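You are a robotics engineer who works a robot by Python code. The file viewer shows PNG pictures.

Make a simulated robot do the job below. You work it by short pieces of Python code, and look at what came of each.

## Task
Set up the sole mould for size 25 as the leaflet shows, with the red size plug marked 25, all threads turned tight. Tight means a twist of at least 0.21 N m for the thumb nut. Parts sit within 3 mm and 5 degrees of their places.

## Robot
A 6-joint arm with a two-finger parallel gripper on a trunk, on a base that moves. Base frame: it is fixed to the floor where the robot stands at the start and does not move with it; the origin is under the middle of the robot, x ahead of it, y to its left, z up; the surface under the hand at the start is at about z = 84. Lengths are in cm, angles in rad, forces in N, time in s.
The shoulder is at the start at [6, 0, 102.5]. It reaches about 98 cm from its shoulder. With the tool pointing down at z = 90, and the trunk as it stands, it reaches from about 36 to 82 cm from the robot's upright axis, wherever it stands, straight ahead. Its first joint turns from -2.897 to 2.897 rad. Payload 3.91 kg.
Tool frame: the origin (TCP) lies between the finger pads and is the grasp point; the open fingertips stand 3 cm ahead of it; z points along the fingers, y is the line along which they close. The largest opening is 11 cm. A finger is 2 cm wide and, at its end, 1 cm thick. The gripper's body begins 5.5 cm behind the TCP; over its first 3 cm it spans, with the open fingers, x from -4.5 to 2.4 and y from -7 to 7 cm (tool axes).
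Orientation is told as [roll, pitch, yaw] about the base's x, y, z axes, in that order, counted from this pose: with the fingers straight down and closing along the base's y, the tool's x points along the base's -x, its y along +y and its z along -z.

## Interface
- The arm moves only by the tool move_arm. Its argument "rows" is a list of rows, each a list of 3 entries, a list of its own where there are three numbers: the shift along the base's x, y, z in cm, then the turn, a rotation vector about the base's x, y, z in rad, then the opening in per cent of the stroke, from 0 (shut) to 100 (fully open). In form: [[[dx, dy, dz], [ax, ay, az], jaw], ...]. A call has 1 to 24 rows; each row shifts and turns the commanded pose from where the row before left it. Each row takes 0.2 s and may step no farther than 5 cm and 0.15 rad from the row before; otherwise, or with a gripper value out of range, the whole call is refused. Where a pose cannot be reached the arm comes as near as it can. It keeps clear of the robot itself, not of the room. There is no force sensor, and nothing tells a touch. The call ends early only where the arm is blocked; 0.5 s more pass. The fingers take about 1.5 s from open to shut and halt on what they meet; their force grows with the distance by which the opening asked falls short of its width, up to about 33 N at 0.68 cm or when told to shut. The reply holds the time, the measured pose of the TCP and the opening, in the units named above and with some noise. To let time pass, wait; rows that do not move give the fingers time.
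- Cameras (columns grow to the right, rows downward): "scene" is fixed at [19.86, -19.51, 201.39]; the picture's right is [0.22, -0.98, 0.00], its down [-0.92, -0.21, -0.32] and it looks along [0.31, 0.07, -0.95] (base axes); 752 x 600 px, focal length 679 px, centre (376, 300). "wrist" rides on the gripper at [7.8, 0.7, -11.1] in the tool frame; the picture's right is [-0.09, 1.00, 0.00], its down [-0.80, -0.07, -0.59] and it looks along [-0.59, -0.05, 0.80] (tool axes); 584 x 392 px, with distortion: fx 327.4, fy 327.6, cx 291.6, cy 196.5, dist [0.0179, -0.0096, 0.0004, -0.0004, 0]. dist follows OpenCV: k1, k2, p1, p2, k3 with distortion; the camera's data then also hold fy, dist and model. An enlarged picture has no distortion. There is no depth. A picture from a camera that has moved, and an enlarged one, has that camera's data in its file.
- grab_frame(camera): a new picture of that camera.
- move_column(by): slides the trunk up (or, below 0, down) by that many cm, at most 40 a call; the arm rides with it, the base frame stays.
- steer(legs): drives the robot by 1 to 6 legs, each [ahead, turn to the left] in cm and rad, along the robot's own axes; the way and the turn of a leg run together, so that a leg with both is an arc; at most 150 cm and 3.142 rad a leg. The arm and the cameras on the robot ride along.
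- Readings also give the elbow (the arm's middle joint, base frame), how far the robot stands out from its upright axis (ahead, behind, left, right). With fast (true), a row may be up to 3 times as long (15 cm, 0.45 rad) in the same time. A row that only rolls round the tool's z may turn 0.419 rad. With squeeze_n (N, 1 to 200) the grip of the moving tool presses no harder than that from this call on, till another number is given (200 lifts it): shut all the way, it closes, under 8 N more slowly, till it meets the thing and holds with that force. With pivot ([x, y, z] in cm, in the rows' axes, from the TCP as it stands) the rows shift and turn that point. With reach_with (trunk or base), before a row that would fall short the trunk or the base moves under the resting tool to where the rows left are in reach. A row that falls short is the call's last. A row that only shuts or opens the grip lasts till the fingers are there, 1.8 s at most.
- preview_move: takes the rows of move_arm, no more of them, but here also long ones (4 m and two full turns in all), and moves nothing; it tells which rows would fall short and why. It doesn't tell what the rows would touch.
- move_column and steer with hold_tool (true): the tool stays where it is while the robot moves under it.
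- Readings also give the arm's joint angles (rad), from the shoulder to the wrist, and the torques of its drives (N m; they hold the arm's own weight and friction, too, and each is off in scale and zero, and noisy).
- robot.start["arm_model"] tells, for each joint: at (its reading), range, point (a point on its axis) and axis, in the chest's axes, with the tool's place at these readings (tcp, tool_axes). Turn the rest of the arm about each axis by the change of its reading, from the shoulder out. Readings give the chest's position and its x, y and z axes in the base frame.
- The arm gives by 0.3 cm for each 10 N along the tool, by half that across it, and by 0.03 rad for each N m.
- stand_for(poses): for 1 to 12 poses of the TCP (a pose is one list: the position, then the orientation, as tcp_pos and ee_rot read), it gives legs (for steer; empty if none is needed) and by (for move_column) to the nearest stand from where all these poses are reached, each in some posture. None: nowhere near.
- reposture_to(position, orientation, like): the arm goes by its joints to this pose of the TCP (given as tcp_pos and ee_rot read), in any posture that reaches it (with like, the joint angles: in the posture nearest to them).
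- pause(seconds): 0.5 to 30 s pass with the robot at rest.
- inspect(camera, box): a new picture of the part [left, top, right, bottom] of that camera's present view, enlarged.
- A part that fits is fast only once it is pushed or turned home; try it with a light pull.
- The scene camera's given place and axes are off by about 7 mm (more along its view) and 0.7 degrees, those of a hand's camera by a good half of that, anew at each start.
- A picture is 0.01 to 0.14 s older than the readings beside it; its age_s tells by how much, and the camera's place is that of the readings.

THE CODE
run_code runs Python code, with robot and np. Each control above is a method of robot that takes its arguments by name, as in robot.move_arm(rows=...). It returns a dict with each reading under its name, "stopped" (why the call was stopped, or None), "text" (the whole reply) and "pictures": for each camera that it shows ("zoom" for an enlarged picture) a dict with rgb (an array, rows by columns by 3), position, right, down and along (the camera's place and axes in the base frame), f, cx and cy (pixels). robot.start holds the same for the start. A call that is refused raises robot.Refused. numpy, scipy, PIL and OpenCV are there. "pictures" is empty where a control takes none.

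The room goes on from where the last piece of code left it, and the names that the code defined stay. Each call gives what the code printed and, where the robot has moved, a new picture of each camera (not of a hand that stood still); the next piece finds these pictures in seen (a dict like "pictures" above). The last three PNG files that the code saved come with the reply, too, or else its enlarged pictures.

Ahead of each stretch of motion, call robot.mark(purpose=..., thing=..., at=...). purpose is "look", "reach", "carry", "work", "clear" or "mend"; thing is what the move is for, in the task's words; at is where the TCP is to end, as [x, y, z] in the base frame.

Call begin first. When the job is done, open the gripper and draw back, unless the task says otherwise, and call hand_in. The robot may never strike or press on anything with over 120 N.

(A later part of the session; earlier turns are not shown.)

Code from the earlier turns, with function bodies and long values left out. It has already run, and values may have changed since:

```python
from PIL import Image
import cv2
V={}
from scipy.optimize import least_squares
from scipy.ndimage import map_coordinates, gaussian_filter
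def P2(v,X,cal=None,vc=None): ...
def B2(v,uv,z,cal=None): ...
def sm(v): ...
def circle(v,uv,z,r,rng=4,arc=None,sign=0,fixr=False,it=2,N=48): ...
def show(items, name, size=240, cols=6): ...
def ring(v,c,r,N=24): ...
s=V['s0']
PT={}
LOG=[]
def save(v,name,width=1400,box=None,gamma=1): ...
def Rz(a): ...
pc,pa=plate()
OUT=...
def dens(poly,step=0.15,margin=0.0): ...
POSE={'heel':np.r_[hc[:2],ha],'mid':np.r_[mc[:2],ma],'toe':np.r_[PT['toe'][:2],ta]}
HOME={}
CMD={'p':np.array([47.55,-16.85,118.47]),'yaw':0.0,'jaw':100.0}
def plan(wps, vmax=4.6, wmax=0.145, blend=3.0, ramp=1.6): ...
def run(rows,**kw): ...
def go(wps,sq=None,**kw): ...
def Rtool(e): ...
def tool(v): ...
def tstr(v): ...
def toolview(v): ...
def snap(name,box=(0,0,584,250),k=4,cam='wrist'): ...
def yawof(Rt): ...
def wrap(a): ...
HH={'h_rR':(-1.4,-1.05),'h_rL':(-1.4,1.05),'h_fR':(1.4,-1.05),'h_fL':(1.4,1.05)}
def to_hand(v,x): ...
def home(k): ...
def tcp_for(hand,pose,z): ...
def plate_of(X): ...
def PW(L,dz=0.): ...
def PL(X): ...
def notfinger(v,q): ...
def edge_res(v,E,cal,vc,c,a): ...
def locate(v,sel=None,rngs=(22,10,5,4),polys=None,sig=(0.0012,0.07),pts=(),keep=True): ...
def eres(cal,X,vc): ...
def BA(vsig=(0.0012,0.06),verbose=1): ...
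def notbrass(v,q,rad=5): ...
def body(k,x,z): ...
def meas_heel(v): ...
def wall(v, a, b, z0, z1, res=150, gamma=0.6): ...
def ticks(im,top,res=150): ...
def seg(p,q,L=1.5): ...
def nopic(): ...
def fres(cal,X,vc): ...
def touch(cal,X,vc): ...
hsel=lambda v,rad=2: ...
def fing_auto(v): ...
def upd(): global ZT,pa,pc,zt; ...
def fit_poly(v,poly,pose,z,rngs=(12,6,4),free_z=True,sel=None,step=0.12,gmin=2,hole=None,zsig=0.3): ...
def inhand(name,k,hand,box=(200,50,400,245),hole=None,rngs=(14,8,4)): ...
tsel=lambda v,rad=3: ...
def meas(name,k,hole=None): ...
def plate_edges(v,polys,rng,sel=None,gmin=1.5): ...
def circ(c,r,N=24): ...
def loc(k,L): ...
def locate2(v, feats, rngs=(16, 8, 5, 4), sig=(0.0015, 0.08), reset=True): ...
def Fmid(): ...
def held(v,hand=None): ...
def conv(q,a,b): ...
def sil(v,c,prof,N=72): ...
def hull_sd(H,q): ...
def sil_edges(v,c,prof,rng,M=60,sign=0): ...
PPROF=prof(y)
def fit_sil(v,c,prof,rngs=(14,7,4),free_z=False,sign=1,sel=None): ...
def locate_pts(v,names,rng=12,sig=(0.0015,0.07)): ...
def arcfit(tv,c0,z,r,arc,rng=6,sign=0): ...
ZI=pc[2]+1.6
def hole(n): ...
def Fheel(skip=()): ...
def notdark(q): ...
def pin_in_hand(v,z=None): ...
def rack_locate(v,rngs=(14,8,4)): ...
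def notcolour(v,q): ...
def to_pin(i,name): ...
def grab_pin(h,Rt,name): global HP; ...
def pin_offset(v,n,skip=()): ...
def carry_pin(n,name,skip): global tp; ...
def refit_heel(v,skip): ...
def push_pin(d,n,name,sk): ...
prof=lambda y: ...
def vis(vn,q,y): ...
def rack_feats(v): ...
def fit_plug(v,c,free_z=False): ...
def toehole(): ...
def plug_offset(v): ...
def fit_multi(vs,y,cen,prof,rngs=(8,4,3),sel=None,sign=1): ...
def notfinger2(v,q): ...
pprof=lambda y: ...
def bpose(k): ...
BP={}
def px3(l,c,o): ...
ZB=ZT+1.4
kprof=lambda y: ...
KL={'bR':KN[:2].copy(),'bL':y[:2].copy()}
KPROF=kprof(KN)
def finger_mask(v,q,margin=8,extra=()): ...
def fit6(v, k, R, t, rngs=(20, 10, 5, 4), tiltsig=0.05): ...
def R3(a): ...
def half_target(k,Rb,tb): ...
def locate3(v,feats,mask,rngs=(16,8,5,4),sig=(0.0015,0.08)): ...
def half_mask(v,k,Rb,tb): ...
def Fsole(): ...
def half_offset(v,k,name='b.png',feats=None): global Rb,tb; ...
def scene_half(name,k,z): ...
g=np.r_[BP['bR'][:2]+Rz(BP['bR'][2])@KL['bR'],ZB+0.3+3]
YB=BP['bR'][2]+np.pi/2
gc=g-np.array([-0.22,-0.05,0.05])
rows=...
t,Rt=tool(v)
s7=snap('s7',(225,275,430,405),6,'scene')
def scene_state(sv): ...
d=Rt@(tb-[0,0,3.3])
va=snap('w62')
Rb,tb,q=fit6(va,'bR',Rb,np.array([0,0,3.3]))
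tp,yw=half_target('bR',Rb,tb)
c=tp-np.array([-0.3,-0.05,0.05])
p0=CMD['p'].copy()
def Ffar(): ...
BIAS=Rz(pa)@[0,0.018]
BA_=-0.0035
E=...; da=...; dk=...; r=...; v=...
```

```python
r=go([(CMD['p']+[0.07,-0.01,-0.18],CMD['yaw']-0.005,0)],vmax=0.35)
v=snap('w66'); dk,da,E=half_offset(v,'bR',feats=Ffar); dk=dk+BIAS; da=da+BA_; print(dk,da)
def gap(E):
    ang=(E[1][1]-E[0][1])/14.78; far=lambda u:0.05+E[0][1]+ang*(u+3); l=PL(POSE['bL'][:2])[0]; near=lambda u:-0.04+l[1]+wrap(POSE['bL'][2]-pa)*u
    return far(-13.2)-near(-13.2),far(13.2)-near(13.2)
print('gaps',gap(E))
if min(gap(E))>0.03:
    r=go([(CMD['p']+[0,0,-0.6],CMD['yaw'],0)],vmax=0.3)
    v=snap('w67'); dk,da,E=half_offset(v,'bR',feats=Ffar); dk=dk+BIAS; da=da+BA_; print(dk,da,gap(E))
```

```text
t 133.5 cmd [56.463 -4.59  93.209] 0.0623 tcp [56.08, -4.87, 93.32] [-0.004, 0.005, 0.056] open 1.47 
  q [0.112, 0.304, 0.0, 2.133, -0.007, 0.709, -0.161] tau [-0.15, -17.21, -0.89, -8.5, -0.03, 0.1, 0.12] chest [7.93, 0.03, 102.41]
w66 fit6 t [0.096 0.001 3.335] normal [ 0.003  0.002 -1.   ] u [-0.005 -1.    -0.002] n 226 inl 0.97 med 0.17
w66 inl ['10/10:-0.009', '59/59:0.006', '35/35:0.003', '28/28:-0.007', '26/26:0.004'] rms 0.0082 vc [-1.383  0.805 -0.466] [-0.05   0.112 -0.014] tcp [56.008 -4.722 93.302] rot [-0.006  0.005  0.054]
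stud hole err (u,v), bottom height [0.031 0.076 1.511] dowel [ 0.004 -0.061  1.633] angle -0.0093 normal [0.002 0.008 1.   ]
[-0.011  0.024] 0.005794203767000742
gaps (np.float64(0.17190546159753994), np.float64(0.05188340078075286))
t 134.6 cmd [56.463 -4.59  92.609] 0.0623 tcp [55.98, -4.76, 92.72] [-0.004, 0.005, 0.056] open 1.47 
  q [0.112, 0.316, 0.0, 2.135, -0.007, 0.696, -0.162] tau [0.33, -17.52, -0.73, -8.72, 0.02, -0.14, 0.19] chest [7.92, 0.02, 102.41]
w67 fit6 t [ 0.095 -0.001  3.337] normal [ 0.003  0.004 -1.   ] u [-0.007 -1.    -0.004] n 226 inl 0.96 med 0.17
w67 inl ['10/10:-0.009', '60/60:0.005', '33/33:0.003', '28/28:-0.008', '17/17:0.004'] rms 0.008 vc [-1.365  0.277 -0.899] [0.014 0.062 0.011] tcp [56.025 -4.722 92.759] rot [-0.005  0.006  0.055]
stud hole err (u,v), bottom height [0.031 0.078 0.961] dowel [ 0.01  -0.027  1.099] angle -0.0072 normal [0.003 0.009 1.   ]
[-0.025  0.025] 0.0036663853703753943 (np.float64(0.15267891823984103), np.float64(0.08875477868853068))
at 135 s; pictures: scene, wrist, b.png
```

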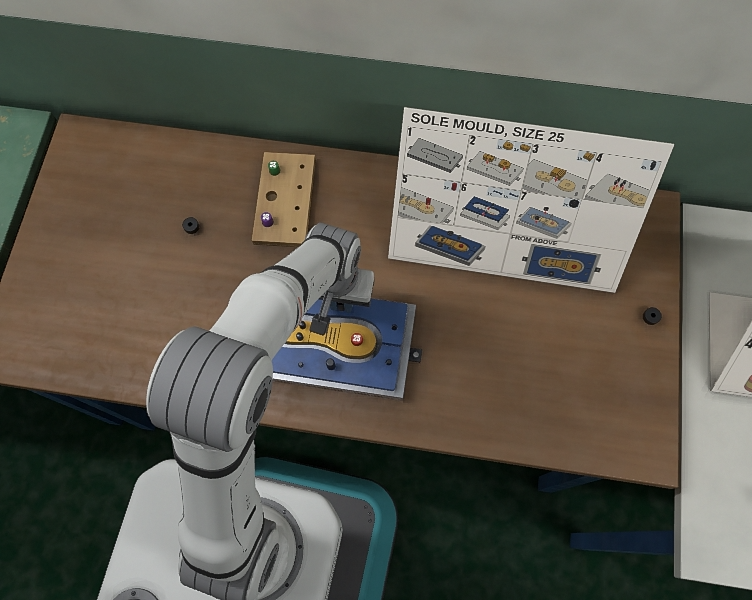

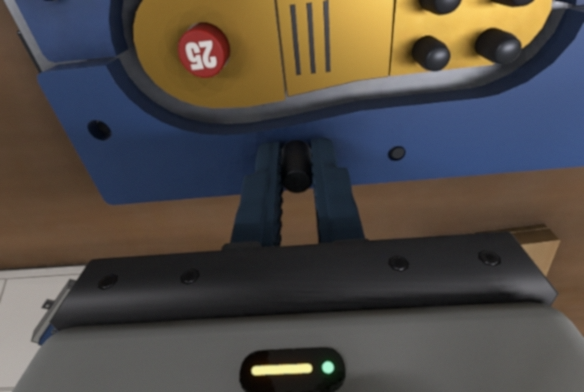

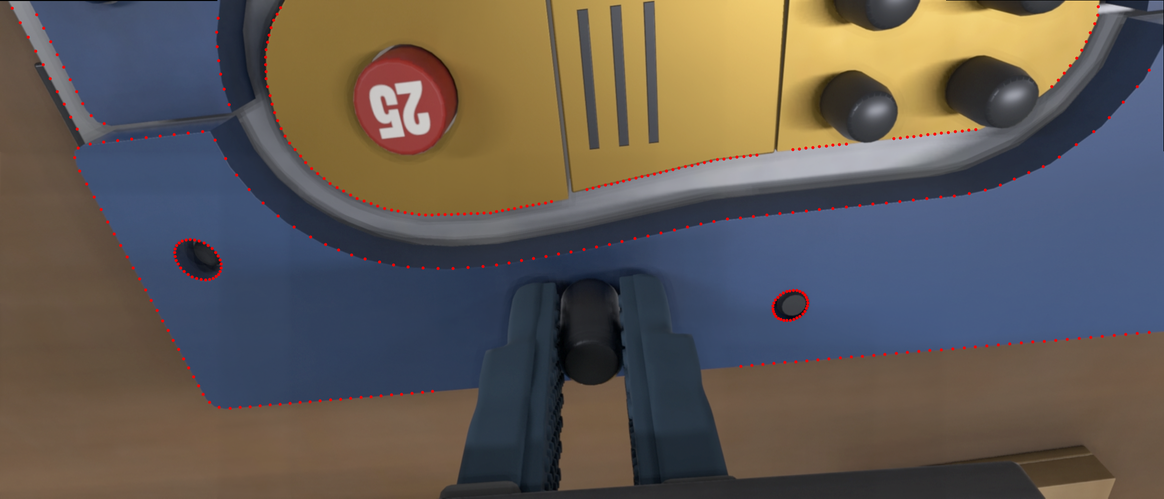

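```python
r=go([(CMD['p']+[-0.03,0.02,-1.3],CMD['yaw']+0.003,0)],vmax=0.4)
v=snap('w68'); dk,da,E=half_offset(v,'bR',feats=Ffar); print(gap(E))
```

```text
t 135.8 cmd [56.433 -4.57  91.309] 0.0653 tcp [55.94, -4.75, 91.67] [0.0, 0.003, 0.055] open 1.47 
  q [0.112, 0.335, 0.0, 2.143, 0.0, 0.667, -0.168] tau [0.37, -14.58, -0.86, -6.88, -0.16, -0.14, 0.25] chest [7.84, -0.11, 102.53]
w68 fit6 t [0.092 0.    3.345] normal [ 0.002  0.001 -1.   ] u [-0.009 -1.    -0.001] n 212 inl 0.91 med 0.15
w68 inl ['34/34:-0.003', '46/46:0.005', '22/22:0.004', '28/28:-0.010', '16/16:0.002'] rms 0.0077 vc [-0.51   1.452 -0.934] [0.044 0.101 0.001] tcp [55.982 -4.678 91.729] rot [-0.001  0.004  0.054]
stud hole err (u,v), bottom height [-0.041  0.039 -0.041] dowel [-0.056 -0.038 -0.006] angle -0.0052 normal [0.002 0.002 1.   ]
(np.float64(0.09305728509587337), np.float64(0.08078072158417014))
at 136 s; pictures: scene, wrist, b.png
```

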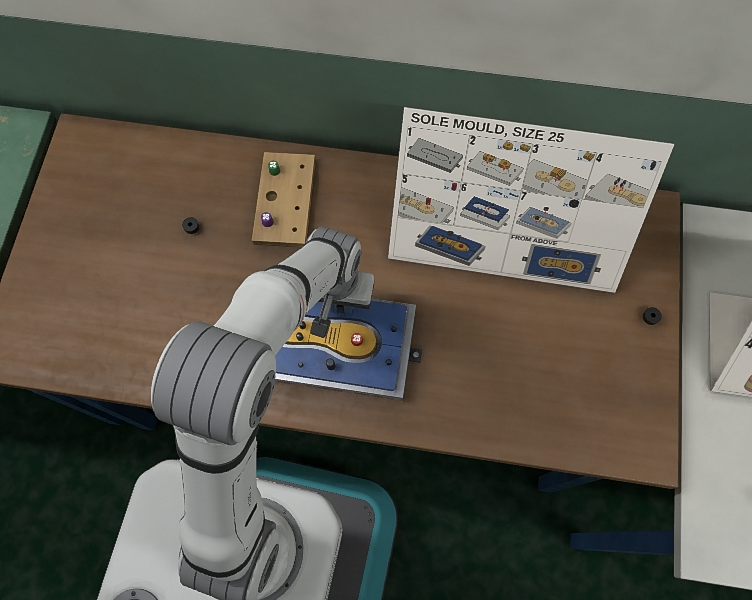

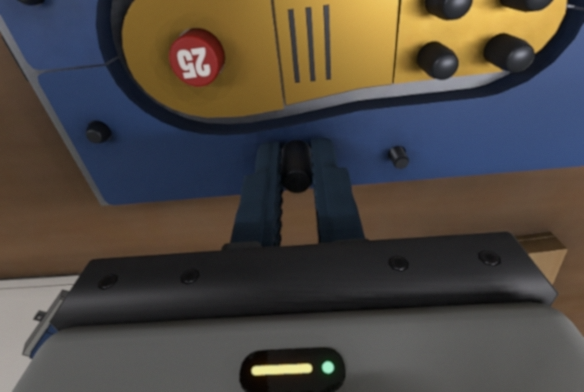

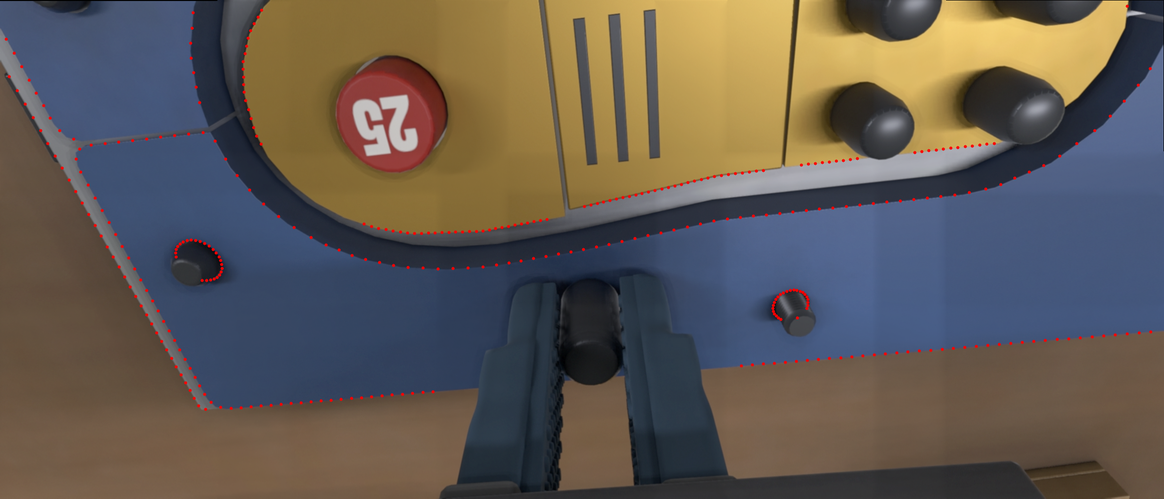

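```python
POSE['bR']=np.r_[PW([-0.07,0.02])[0][:2],pa-0.005]
print(PT['nutL'],PT['nutR'],PT['nutL'][2]-ZT)
its=[]
for vn,n,h in(('s0','nutL',80),('s0','nutR',80),('w0','nutR',70),('w1','nutR',70),('w31','nutL',150),('w43','nutL',150),('w18','nutL',150),('w19','nutL',150)):
    its.append((V[vn],P2(V[vn],PT[n]-[0,0,0.9])[0],h,[],vn))
def showg(items,name,size,cols,gam=0.45):
    show([(dict(v,rgb=(255*(v['rgb']/255.)**(gam/0.65)).astype(np.uint8)),c,h,m,l) for v,c,h,m,l in items],name,size,cols)
showg(its,'a.png',330,4)
p=robot.inspect(camera='scene',box=[562,195,586,214])['pictures']['zoom']; Image.fromarray(p['rgb']).resize((376,300)).save('c.png')
```

```text
[66.936 27.57  85.93 ] [ 67.557 -58.902  85.93 ] 1.9159584422131246
at 136 s; pictures: a.png, c.png
```

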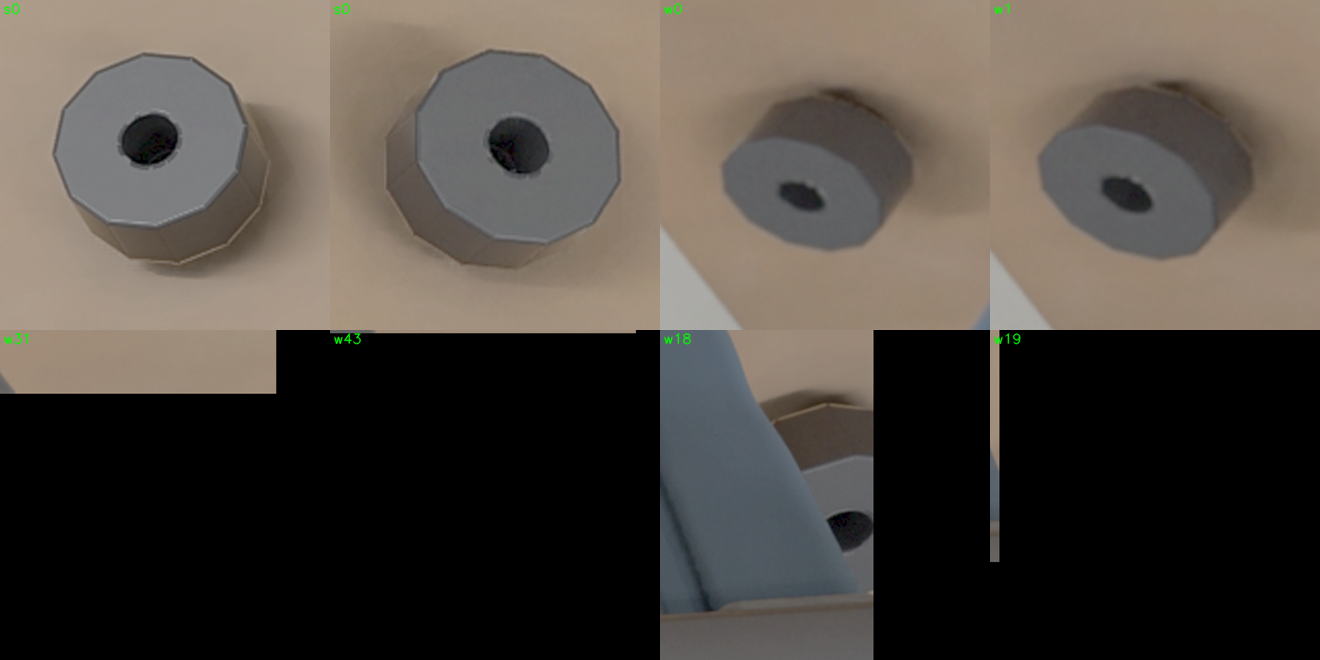

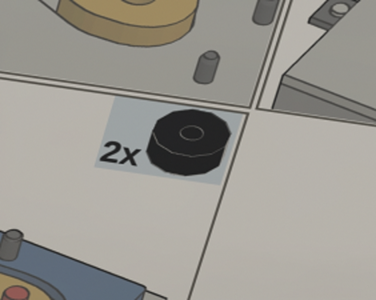

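```python
def ngon(R): th=-(np.arange(12)+.5)*np.pi/6; return R*np.c_[np.cos(th),np.sin(th)]   # flats face 0, 30, ... degrees
ZN=ZT+1.92
def fit_nut(v,c,z,a0=None,R=1.4,rngs=(6,4,3),free_z=False,sel=None):
    best=None
    for a in (np.arange(6)*np.pi/36 if a0 is None else [a0]):
        x,gq=fit_poly(v,ngon(R),np.r_[c[:2],a],z,rngs=rngs,free_z=free_z,step=0.1,sel=sel,hole=np.array([0,0,0.43]),gmin=1.0)
        if best is None or gq>best[1]: best=(x,gq)
    return best
for R in(1.36,1.39,1.42,1.45): print(R,fit_nut(s,PT['nutL'],ZN,R=R),fit_nut(s,PT['nutR'],ZN,R=R))
RN=1.42; NUT={n:fit_nut(s,PT[n],ZN,R=RN)[0] for n in('nutL','nutR')}
showg([(s,P2(s,PT[n])[0],70,[P2(s,np.c_[dens(ngon(RN),.2)[0]@Rz(NUT[n][2]).T+NUT[n][:2],np.full(len(dens(ngon(RN),.2)[0]),ZN)])],n) for n in NUT],'a.png',300,2)
def near_flat(a,want): return a+np.round((want-a)/(np.pi/6))*np.pi/6
robot.mark(purpose="clear",thing="far blue ring half",at=[55.98,-4.68,96.0])
r=run([[[0,0,0.3],[0,0,0],0],[[0,0,0],[0,0,0],24]])
g=np.r_[NUT['nutL'][:2],ZT+0.55+3]; YN=near_flat(NUT['nutL'][2],1.4); print(g,YN)
robot.mark(purpose="reach",thing="thumb nut",at=[float(a) for a in g])
p0=CMD['p'].copy(); gc=g-np.array([-0.25,-0.03,0.05])
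r=go([((p0[0],p0[1],96.0),CMD['yaw']+0.05,24),((gc[0]-0.1,gc[1]-0.3,94.5),YN-0.04,40),((gc[0],gc[1],90.3),YN,40)],blend=1.3)
v=snap('w69',(200,60,400,230)); t,Rt=tool(v)
x,gq=fit_nut(v,NUT['nutL'],ZN,a0=NUT['nutL'][2],R=RN,rngs=(14,8,4)); print(x,gq,tstr(v),to_hand(v,x))
def nutpts(x,z,R=None): P=dens(ngon(R or RN),.2)[0]; return np.c_[P@Rz(x[2]).T+x[:2],np.full(len(P),z)]
showg([(v,P2(v,np.r_[x[:2],ZN])[0],220,[P2(v,nutpts(x,x[3])),P2(v,nutpts(x,x[3]-1.3))],'')],'b.png',600,1)
s8=snap('s8',(225,275,430,405),6,'scene'); scene_state(s8)
```

```text
1.36 (array([66.93 , 27.561,  0.262, 85.934]), 0.54) (array([ 67.555, -58.902,  -5.876,  85.934]), 0.53)
1.39 (array([66.928, 27.565,  1.19 , 85.934]), 0.49) (array([ 67.555, -58.903, -30.54 ,  85.934]), 0.52)
1.42 (array([66.931, 27.569,  0.274, 85.934]), 0.53) (array([ 67.556, -58.904,  -0.112,  85.934]), 0.51)
1.45 (array([66.94 , 27.573,  0.023, 85.934]), 0.57) (array([ 67.558, -58.903,  -0.067,  85.934]), 0.54)
t 136.7 cmd [56.433 -4.57  91.609] 0.0653 tcp [55.96, -4.75, 91.64] [0.0, 0.002, 0.063] open 2.65 
  q [0.112, 0.335, 0.0, 2.143, -0.002, 0.667, -0.175] tau [-0.07, -15.27, -0.77, -6.82, -0.02, 0.14, 0.06] chest [7.88, -0.12, 102.51]
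[66.931 27.569 87.564] 1.3207655713896296
t 139.6 cmd [67.181 27.599 90.3  ] 1.3208 tcp [66.59, 27.56, 90.25] [-0.005, 0.003, 1.312] open 4.37 
  q [-0.483, 0.686, 0.0, 1.56, -0.007, 0.892, -0.826] tau [0.13, -23.65, -0.85, -7.76, -0.04, 0.0, 0.13] chest [7.88, -0.11, 102.51]
[66.936 27.528  0.035 85.934] 0.44 tcp [66.621 27.57  90.264] rot [-0.005  0.003  1.312] (array([-0.054, -0.293,  4.331]), np.float64(-1.27698232933664))
toe [-0.01   0.078] -0.0066 0.96
mid [-0.023 -0.009] -0.0047 0.91
heel [-0.065  0.01 ] -0.0128 0.95
bL [-0.045  0.026] -0.0047 0.98
bR [-0.032  0.016] -0.0 0.92
at 140 s; pictures: scene, wrist, a.png, b.png
```

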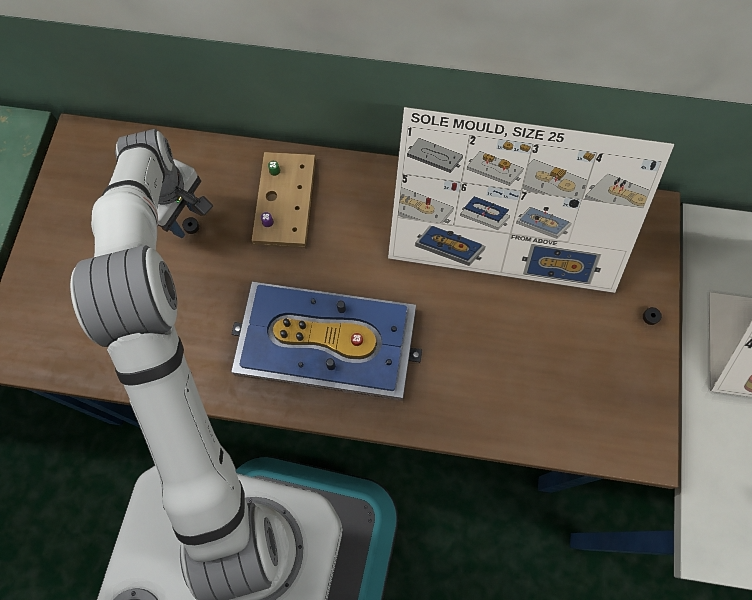

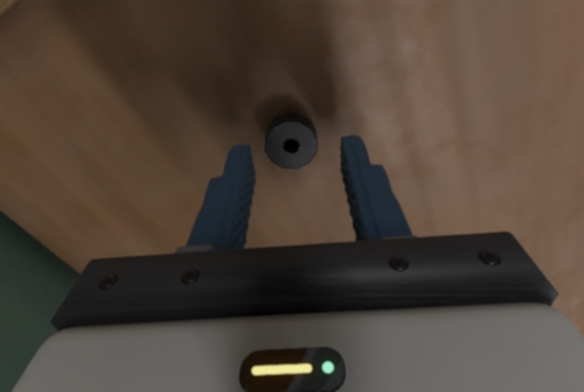

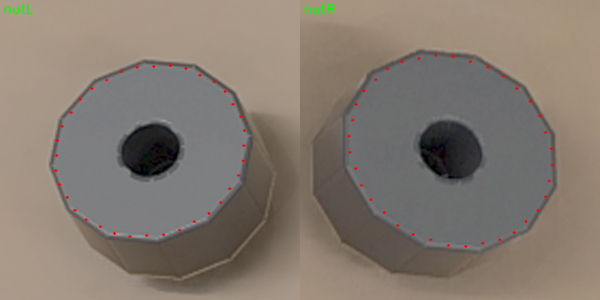

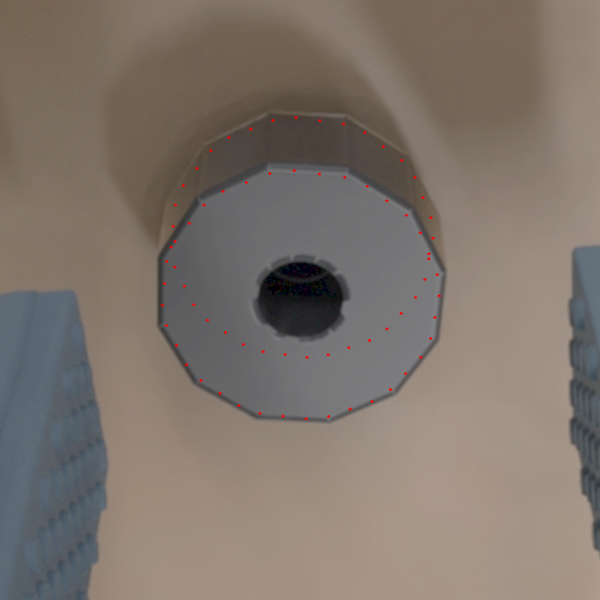

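```python
def nut_fit(v,c,z,mask=None,rr=(1.25,1.7),tool_frame=False,free_z=False):
    vv=toolview(v) if tool_frame else v; im=sm(v); th=np.arange(180)*np.pi/90; c=np.array(c[:2],float); res=None
    for it in range(2):
        rs=np.arange(rr[0],rr[1],0.004); Q=[]
        for a in th:
            q=P2(vv,np.c_[c[0]+rs*np.cos(a),c[1]+rs*np.sin(a),np.full(len(rs),z)])
            if mask is not None and not mask(q[[0,len(q)//2,int(len(q)*.7)]]).all(): continue
            pr=np.stack([map_coordinates(im[...,k],[q[:,1],q[:,0]],order=1) for k in range(3)],1); g=np.linalg.norm(pr[8:]-pr[:-8],axis=1); j=int(np.argmax(g))
            Q.append(c+rs[j+4]*np.array([np.cos(a),np.sin(a)]))
        Q=np.array(Q)
        def f(x):
            d=Q-x[:2]; a=(np.arctan2(d[:,1],d[:,0])-x[2]+np.pi/12)%(np.pi/6)-np.pi/12; return (np.linalg.norm(d,axis=1)*np.cos(a)-x[3])/0.01
        res=min((least_squares(f,[*c,a0,1.44],loss='cauchy',x_scale=[.01,.01,.02,.01]) for a0 in np.arange(6)*np.pi/36),key=lambda s_:s_.cost); c=res.x[:2]
    x=res.x.copy(); x[2]%=np.pi/6
    return x,round(float((np.abs(res.fun)<1.5).mean()),2),len(Q)
for n in NUT: print(n,nut_fit(s,PT[n],ZN))
xn,gq,n=nut_fit(v,x,ZN); print(xn,gq,n)
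q,ch,rh,g_=circle(v,P2(v,np.r_[xn[:2],ZN])[0],ZN,0.45,6); print(ch,rh,g_)
RN=xn[3]/np.cos(np.pi/12)
showg([(v,P2(v,np.r_[x[:2],ZN])[0],160,[P2(v,nutpts(xn,ZN)),P2(v,nutpts(xn,ZN-1.3))],'')],'b.png',500,1)
print('yaw wanted',near_flat(xn[2],yawof(Rt)),'now',yawof(Rt),'in hand',Rt.T@(np.r_[xn[:2],ZN]-t))
```

```text
nutL (array([66.95 , 27.579,  0.112,  1.43 ]), 0.69, 180)
nutR (array([ 67.561, -58.903,   0.118,   1.443]), 0.76, 180)
[66.946 27.543  0.117  1.417] 0.73 180
[66.901 27.535 85.934] 0.4649786599553587 0.4791666666666667
yaw wanted 1.1644021601550993 now 1.3118219144919259 in hand [-0.072 -0.298  4.331]
at 140 s; pictures: b.png
```

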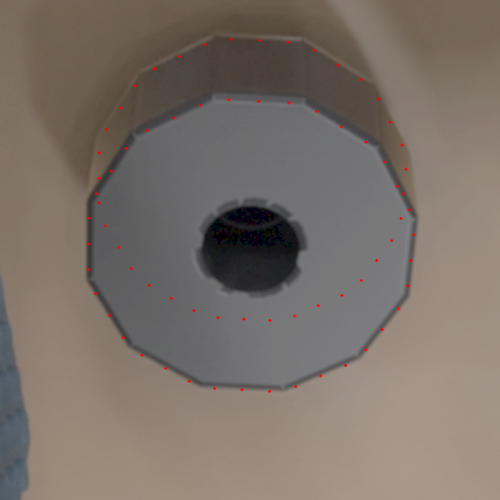

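```python
RN=1.49
h=Rt.T@(np.r_[xn[:2],ZN]-t); h[0]+=0.015; d=Rt@(h-[0,0,1.63]); dy=near_flat(xn[2],yawof(Rt))-yawof(Rt); print(d,dy)
r=go([(CMD['p']+d*[.85,.85,0.3],CMD['yaw']+dy,38),(CMD['p']+d*[.85,.85,1],CMD['yaw']+dy,36)],vmax=1.5,blend=0.3)
r=run([[[0,0,0],[0,0,0],0]])
v=snap('w70',(240,110,350,210),k=5)
def nut_in_hand(v,z,c=(0,0)):
    op=LOG[v['log']]['opening']; tv=toolview(v)
    def m(q):
        X=B2(tv,q,z); return np.abs(X[:,1])<1.25
    x,gq,n=nut_fit(v,c,z,mask=m,tool_frame=True); q,ch,rh,g_=circle(tv,P2(tv,np.r_[x[:2],z])[0],z,0.42,8,sign=1,it=3)
    print('nut in hand',x,gq,n,'bore',ch,round(rh,3),g_)
    showg([(v,P2(tv,[0,0,z])[0],220,[P2(tv,nutpts(x,z,x[3]/np.cos(np.pi/12))),ring(tv,ch,rh)],'')],'b.png',600,1); return x,ch
print(tstr(v)); zn_t=tool(v)[0][2]-ZN; print(zn_t)
x,ch=nut_in_hand(v,1.63)
```

```text
[ 0.314 -0.033 -2.7  ] -0.14741975433682653
t 140.9 cmd [67.448 27.571 87.6  ] 1.1733 tcp [67.04, 27.44, 87.76] [-0.007, 0.004, 1.166] open 3.99 
  q [-0.478, 0.73, 0.0, 1.562, -0.007, 0.85, -0.682] tau [0.1, -23.4, -0.87, -7.83, -0.01, 0.02, 0.08] chest [7.89, -0.11, 102.52]
t 141.6 cmd [67.448 27.571 87.6  ] 1.1733 tcp [67.06, 27.45, 87.73] [-0.007, 0.004, 1.166] open 2.89 
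  q [-0.478, 0.73, 0.0, 1.56, -0.007, 0.85, -0.682] tau [-0.04, -23.87, -0.87, -7.67, -0.03, 0.1, 0.1] chest [7.88, -0.11, 102.51]
tcp [67.087 27.478 87.728] rot [-0.007  0.002  1.165]
1.7942563429927816
nut in hand [-0.018  0.015  0.004  1.402] 0.76 106 bore [-0.002  0.008  1.63 ] 0.431 0.6041666666666666
at 142 s; pictures: scene, wrist, b.png
```

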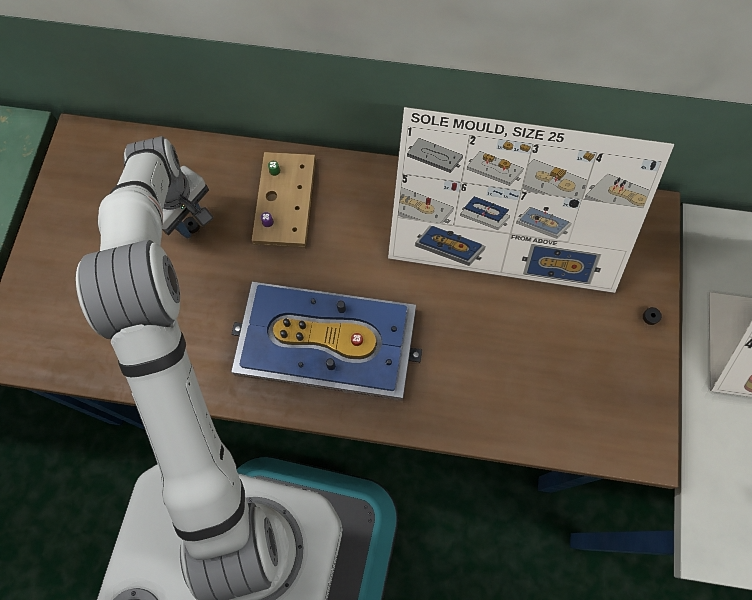

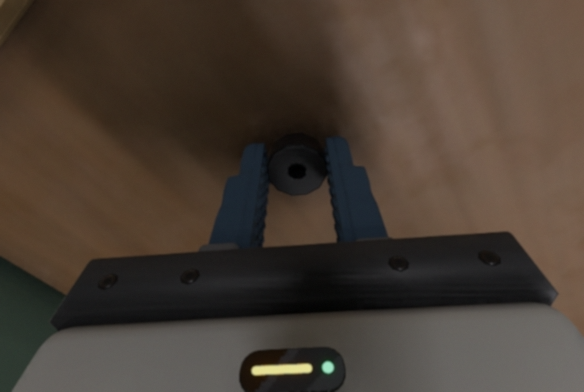

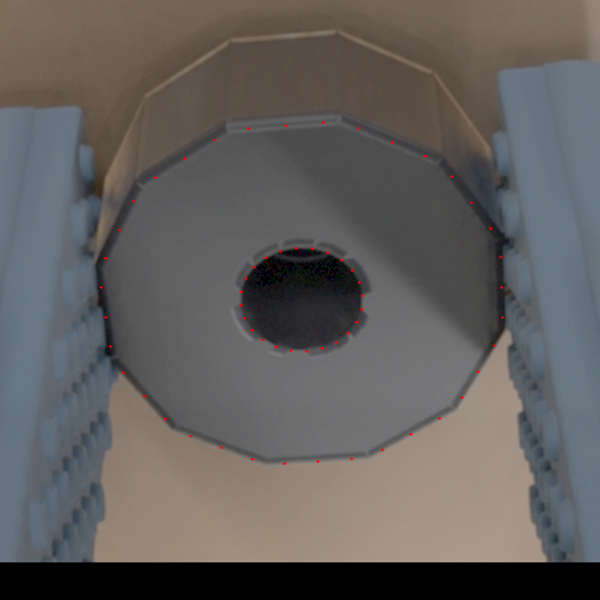

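```python
HN=np.array([-0.07,0.01,3.66])   # nut's bottom centre in the tool frame
def stud(n): return PW({'N':(-3.0,-5.79),'F':(-2.99,5.8)}[n],2.52)[0]
Y0=2.87; tp=stud('N')-Rtool([0,0,Y0])@HN; print(tp)
robot.mark(purpose="carry",thing="thumb nut",at=[float(a) for a in tp])
c=tp-np.array([-0.3,-0.08,0.08]); p0=CMD['p'].copy()
rows=plan([((p0[0],p0[1],95.5),CMD['yaw']+0.15,0),((c[0],c[1],95.5),Y0-0.03,0),((c[0],c[1],c[2]+0.45),Y0,0)],vmax=4,wmax=0.14,blend=1.3,ramp=2); print(len(rows),robot.preview_move(rows=rows)['text'])
r=run(rows)
def Fall(): return Fsole()+[(loc(k,OUT[k]),0.25,0,1.4,None) for k in('bL','bR')]
def env_mask(v,nut=True):
    tv=toolview(v); m=np.zeros(v['rgb'].shape[:2],np.uint8)
    if nut: cv2.fillPoly(m,[sil(tv,HN,[(1.55,0),(1.55,-2)]).astype(np.int32)],1)
    for n in HH: cv2.fillPoly(m,[sil(v,hole(n),PPROF).astype(np.int32)],1)
    cv2.fillPoly(m,[sil(v,toehole(),[(1.05,0),(1.05,1.25)]).astype(np.int32)],1)
    for k in KL: cv2.fillPoly(m,[sil(v,PW(KL[k],1.4)[0],KPROF).astype(np.int32)],1)
    for n in DONE: cv2.fillPoly(m,[sil(v,stud(n),[(1.5,-1.1),(1.5,0.9)]).astype(np.int32)],1)
    m=cv2.dilate(m,np.ones((15,15),np.uint8))
    return lambda q:finger_mask(v,q)&(m[np.clip(q[:,1].astype(int),0,m.shape[0]-1),np.clip(q[:,0].astype(int),0,m.shape[1]-1)]==0)
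DONE=[]
def nut_offset(v,n,pic=True):
    q=locate3(v,Fall(),env_mask(v),rngs=(14,8,5,4)); t,Rt=tool(v); d=stud(n)-(t+Rt@HN); print('stud tip - nut bottom',d)
    if pic:
        im=(255*(v['rgb']/255.)**0.7).astype(np.uint8).copy()
        for a,b in np.vstack([q,ring(v,stud(n),0.3),ring(v,stud(n)-[0,0,1.1],0.45)]): cv2.circle(im,(int(a),int(b)),3,(255,0,0),-1)
        Image.fromarray(im).resize((1164,499),Image.LANCZOS).save('b.png')
    return d
v=snap('w71'); d=nut_offset(v,'N')
```

```text
[44.616 -0.313 93.194]
15 every row is in reach
t 145.1 cmd [44.916 -0.233 93.564] 2.87 tcp [44.36, -0.53, 93.56] [-0.003, 0.004, 2.862] open 2.88 
  q [0.014, 0.058, 0.0, 2.471, 0.0, 0.609, -2.876] tau [-0.5, -8.33, -0.82, -6.94, -0.01, 0.12, 0.14] chest [7.86, -0.13, 102.52]
w71 inl ['94/94:-0.003', '18/18:0.001', '63/63:0.002', '26/26:0.000', '149/166:-0.002', '34/44:-0.011'] rms 0.0097 vc [-2.555  0.385  1.433] [-0.036  0.069  0.039] tcp [44.346 -0.386 93.633] rot [-0.     0.004  2.863]
stud tip - nut bottom [ 0.257  0.075 -0.438]
at 145 s; pictures: scene, wrist, b.png
```

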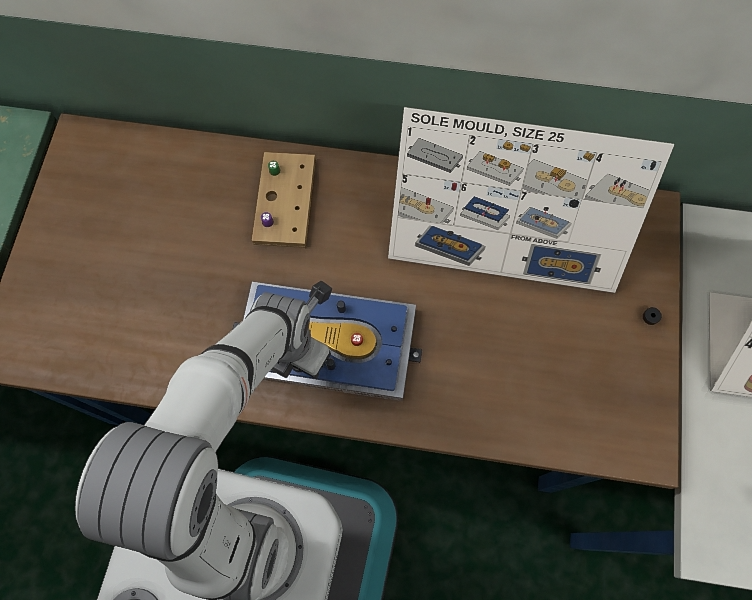

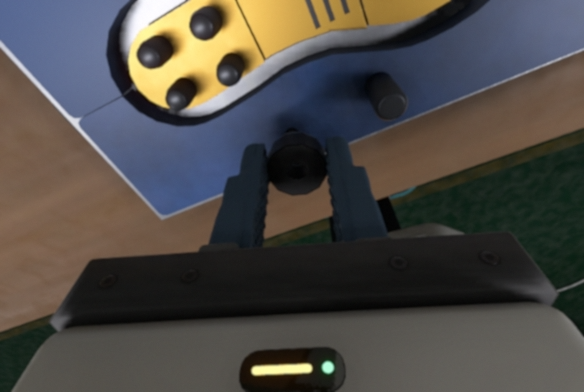

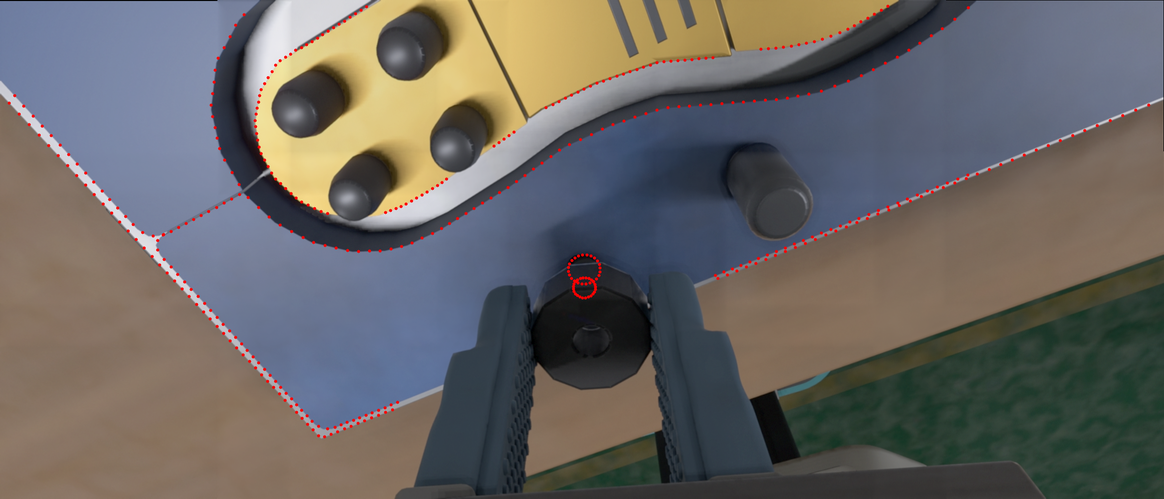

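```python
r=go([(CMD['p']+[d[0]*0.7,d[1]*0.9,d[2]+0.12],Y0,0)],vmax=0.5)
v=snap('w72'); d=nut_offset(v,'N',pic=False)
if np.hypot(*d[:2])<0.09:
    r=go([(CMD['p']+[d[0]*0.8,d[1]*0.8,d[2]-0.45],Y0,0)],vmax=0.3)
    v=snap('w73'); d=nut_offset(v,'N',pic=False)
x,ch=nut_in_hand(v,1.74)
```

```text
t 145.8 cmd [45.096 -0.165 93.246] 2.87 tcp [44.59, -0.15, 93.35] [-0.001, 0.002, 2.863] open 2.88 
  q [0.009, 0.066, 0.0, 2.468, -0.002, 0.604, -2.871] tau [-0.2, -9.02, -0.89, -6.59, 0.05, 0.03, 0.12] chest [7.86, -0.11, 102.51]
w72 inl ['93/93:-0.002', '19/19:0.000', '64/64:0.001', '26/26:-0.001', '149/163:0.001', '36/46:-0.012'] rms 0.0113 vc [-2.53   0.273  1.485] [-0.056 -0.059  0.029] tcp [44.542 -0.231 93.436] rot [0.001 0.002 2.864]
stud tip - nut bottom [ 0.067 -0.077 -0.242]
nut in hand [-0.039  0.007  0.007  1.453] 0.92 106 bore [-0.137 -0.007  1.74 ] 0.42 0.3541666666666667
at 146 s; pictures: scene, wrist, b.png
```

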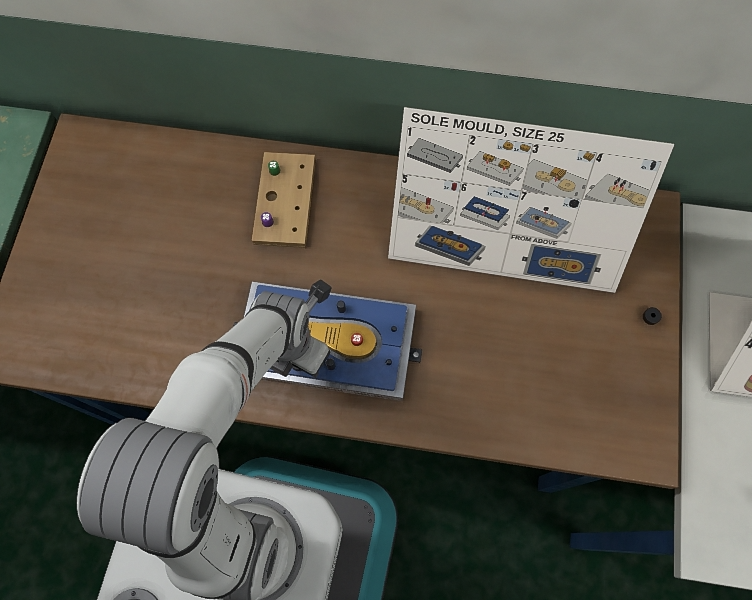

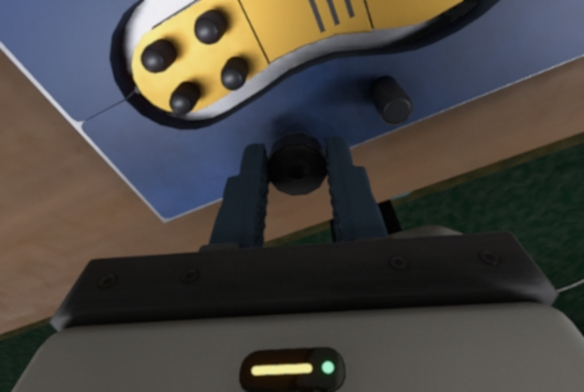

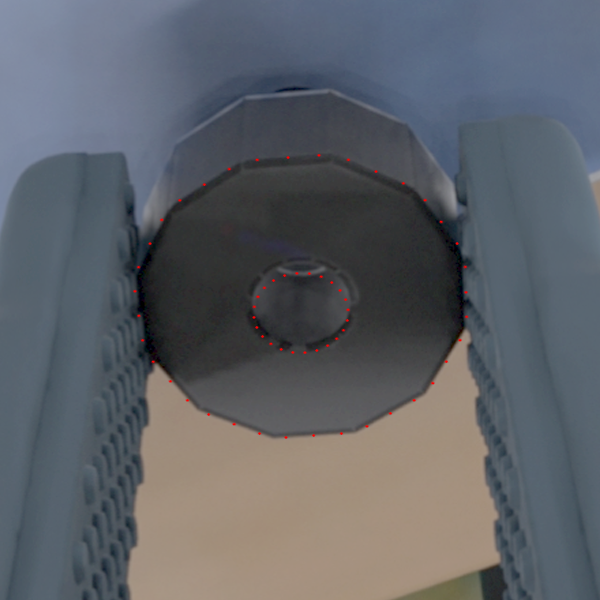

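```python
HN=np.array([-0.04,0.007,3.65]); t,Rt=tool(v); d=stud('N')-(t+Rt@HN); print(d)
r=go([(CMD['p']+[d[0]*0.9,d[1]*0.8,-0.12],Y0,0),(CMD['p']+[d[0]*0.9,d[1]*0.8,d[2]-0.5],Y0,0)],vmax=0.3,blend=0.05)
v=snap('w73'); d=nut_offset(v,'N',pic=False); x,ch=nut_in_hand(v,1.73)
```

```text
[ 0.037 -0.072 -0.252]
t 146.8 cmd [45.129 -0.222 92.494] 2.87 tcp [44.61, -0.37, 92.57] [-0.003, 0.002, 2.863] open 2.89 
  q [0.012, 0.087, 0.0, 2.475, 0.003, 0.576, -2.878] tau [0.08, -10.27, -0.89, -6.37, -0.21, -0.13, 0.18] chest [7.89, -0.13, 102.51]
w73 inl ['76/87:-0.003', '22/22:0.007', '69/69:0.001', '22/26:-0.003', '159/159:-0.001', '35/45:-0.011'] rms 0.0102 vc [-2.254 -0.349  1.203] [-0.004  0.027  0.019] tcp [44.625 -0.334 92.627] rot [-0.001  0.002  2.864]
stud tip - nut bottom [-0.047  0.024  0.558]
nut in hand [-0.021  0.006  0.521  1.449] 0.8 106 bore [-0.076  0.003  1.73 ] 0.46 0.4583333333333333
at 147 s; pictures: scene, wrist, b.png
```

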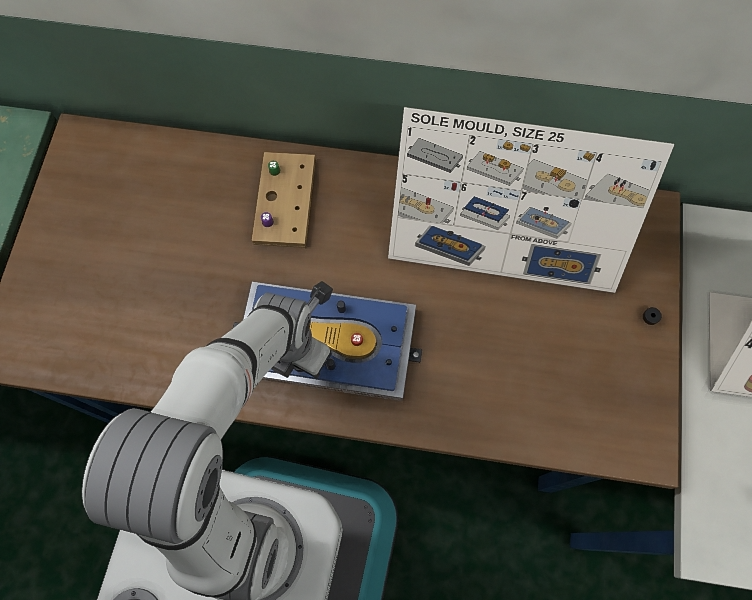

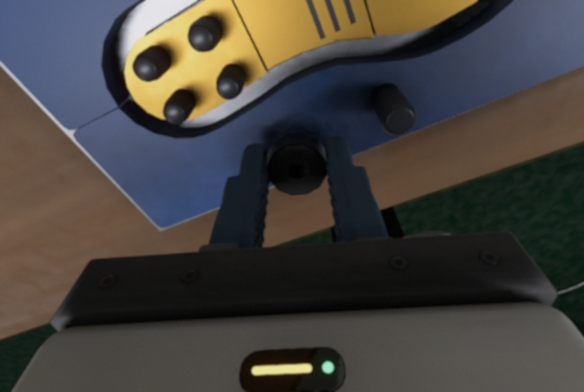

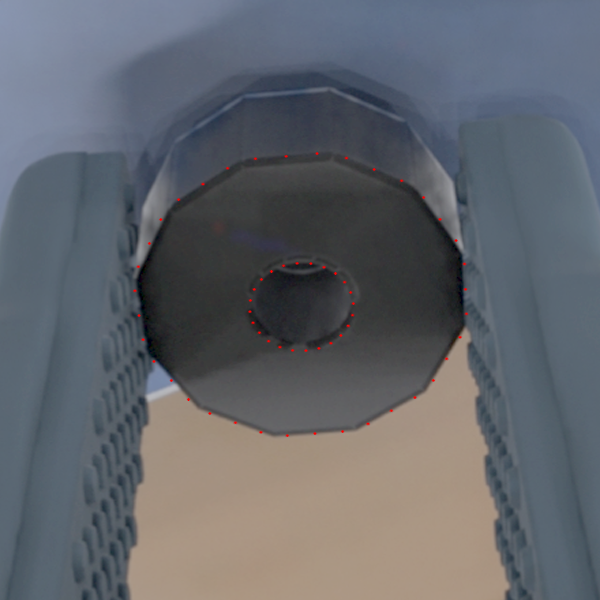

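```python
r=go([(CMD['p']+[-0.03,0.015,-0.3],Y0,0)],vmax=0.3)
v=snap('w74'); d=nut_offset(v,'N',pic=False); x,ch=nut_in_hand(v,1.73); nopic()
```

```text
t 147.5 cmd [45.099 -0.207 92.194] 2.87 tcp [44.61, -0.37, 92.57] [-0.003, 0.004, 2.863] open 2.88 
  q [0.012, 0.089, 0.0, 2.473, 0.002, 0.576, -2.878] tau [-0.02, -8.05, -0.81, -5.16, 0.0, 0.03, 0.09] chest [7.84, -0.12, 102.53]
w74 inl ['75/86:-0.002', '22/22:0.007', '69/69:0.001', '23/26:-0.003', '159/159:-0.002', '35/45:-0.011'] rms 0.0104 vc [-2.23   0.121  1.007] [-0.008  0.027  0.018] tcp [44.623 -0.332 92.624] rot [-0.001  0.003  2.864]
stud tip - nut bottom [-0.048  0.023  0.56 ]
nut in hand [-0.021  0.008  0.523  1.449] 0.83 106 bore [-0.071  0.013  1.73 ] 0.456 0.4375
at 148 s; pictures: scene, wrist, b.png, z.png
```

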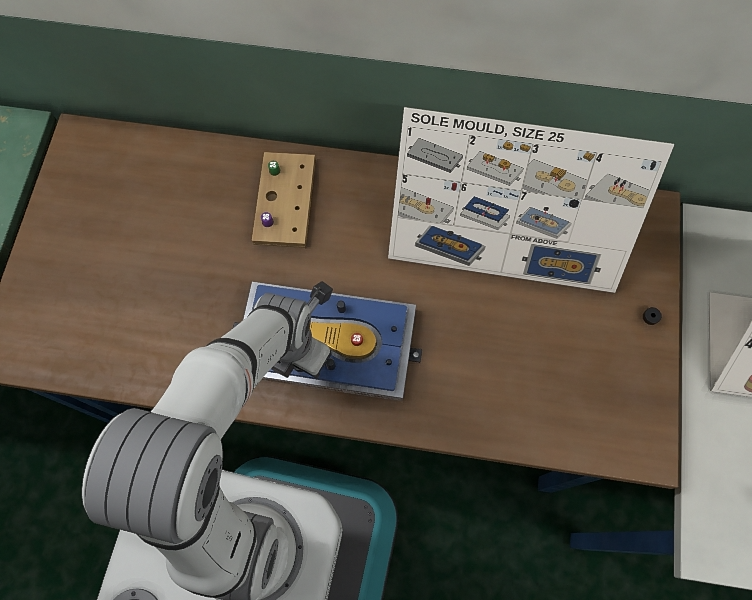

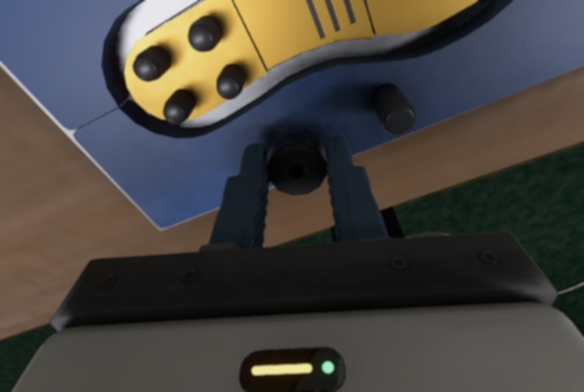

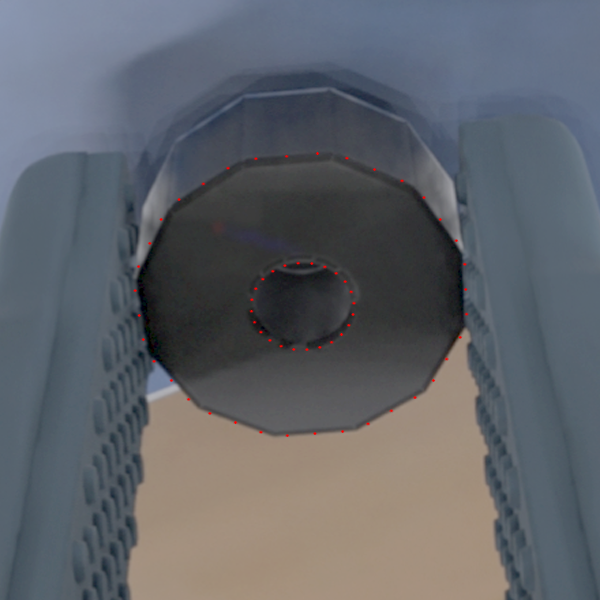

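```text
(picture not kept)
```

```python
def roll_rows(total,jaw=0,wmax=0.41,ramp=2.0,dz=0):
    n=1
    while True:
        w_=np.minimum(1,np.minimum(np.arange(n)+.9,n-np.arange(n)-.2)/ramp)
        if w_.sum()*wmax>=abs(total): break
        n+=1
    w_=w_/w_.sum(); return [[[0,0,float(dz*a)],[0,0,float(total*a)],jaw] for a in w_]
robot.mark(purpose="work",thing="thumb nut",at=[44.6,-0.33,92.06])
r=run([[[0,0,0.08],[0,0,0],0]]+roll_rows(-2.9),squeeze_n=15)
print(r["joints allow a turn about the tool's z of"] if "joints allow a turn about the tool's z of" in r else '')
v=snap('w75'); d=nut_offset(v,'N',pic=False); x,ch=nut_in_hand(v,1.73)
```

```text
t 149.9 cmd [45.099 -0.207 92.274] -0.03 tcp [44.56, -0.4, 92.59] [-0.002, 0.008, -0.028] open 2.91 
  q [0.009, 0.093, 0.0, 2.471, -0.003, 0.586, 0.024] tau [-0.4, -8.86, -0.85, -7.93, 0.27, -1.04, 0.1] chest [7.81, -0.13, 102.52]
[2.967, -2.967]
w75 inl ['160/160:0.004', '37/37:0.018', '20/20:0.000', '9/9:0.027', '208/211:-0.006', '24/27:0.001'] rms 0.0119 vc [ 1.876 -2.485 -0.054] [-0.023  0.013 -0.033] tcp [44.479 -0.306 92.545] rot [-0.     0.005 -0.029]
stud tip - nut bottom [ 0.047 -0.003  0.639]
nut in hand [-0.047  0.01   0.523  1.419] 0.76 106 bore [-0.074 -0.01   1.73 ] 0.466 0.5208333333333334
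at 150 s; pictures: scene, wrist, b.png
```

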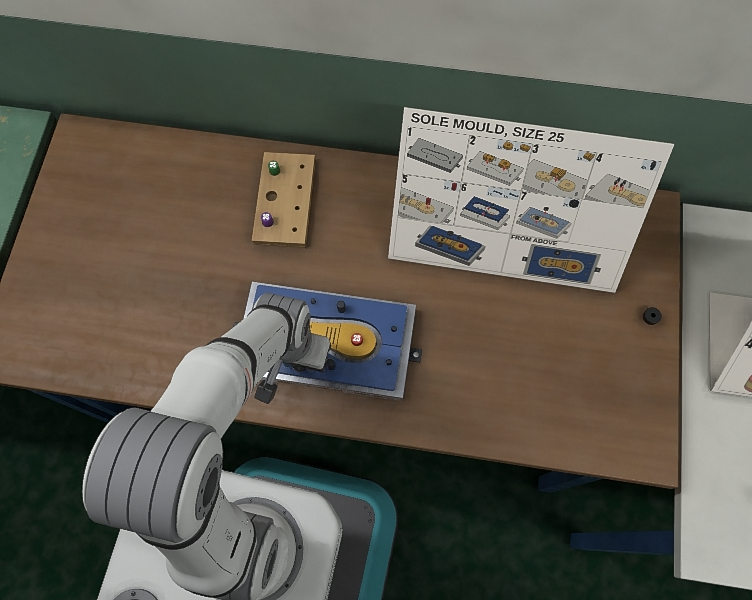

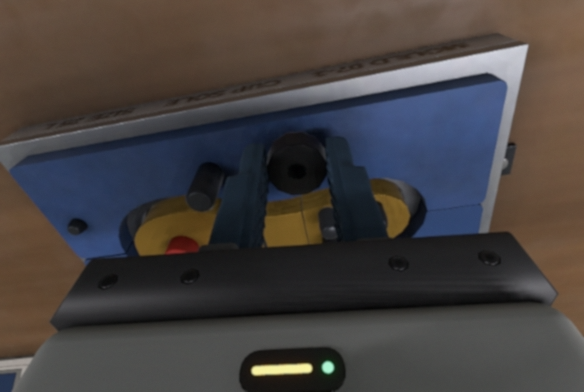

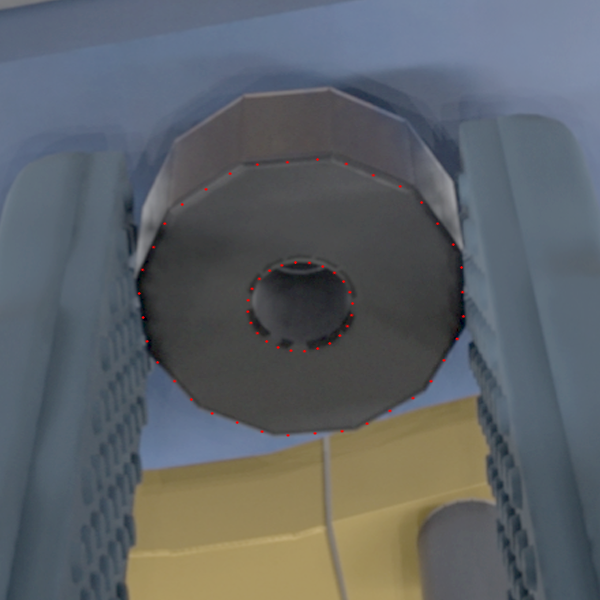

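```python
r=run(roll_rows(-2.86))
v=snap('w76'); d=nut_offset(v,'N',pic=False); x,ch=nut_in_hand(v,1.73)
```

```text
t 152.1 cmd [45.099 -0.207 92.274] -2.89 tcp [44.59, -0.32, 92.45] [-0.003, -0.001, -2.9] open 2.91 
  q [0.014, 0.093, 0.0, 2.473, 0.005, 0.576, 2.882] tau [0.89, -9.42, -0.74, -6.63, -0.46, -0.08, 0.12] chest [7.86, -0.1, 102.52]
w76 inl ['75/90:-0.004', '48/49:0.006', '34/34:-0.007', '26/26:-0.002', '182/186:0.003', '10/13:0.039'] rms 0.0142 vc [-1.284 -3.075  2.791] [-0.016  0.054  0.013] tcp [44.609 -0.282 92.487] rot [-0.002  0.001 -2.897]
stud tip - nut bottom [-0.029 -0.013  0.698]
nut in hand [-0.01   0.006  0.518  1.448] 0.86 106 bore [-0.056  0.005  1.73 ] 0.451 0.5416666666666666
at 152 s; pictures: scene, wrist, b.png
```

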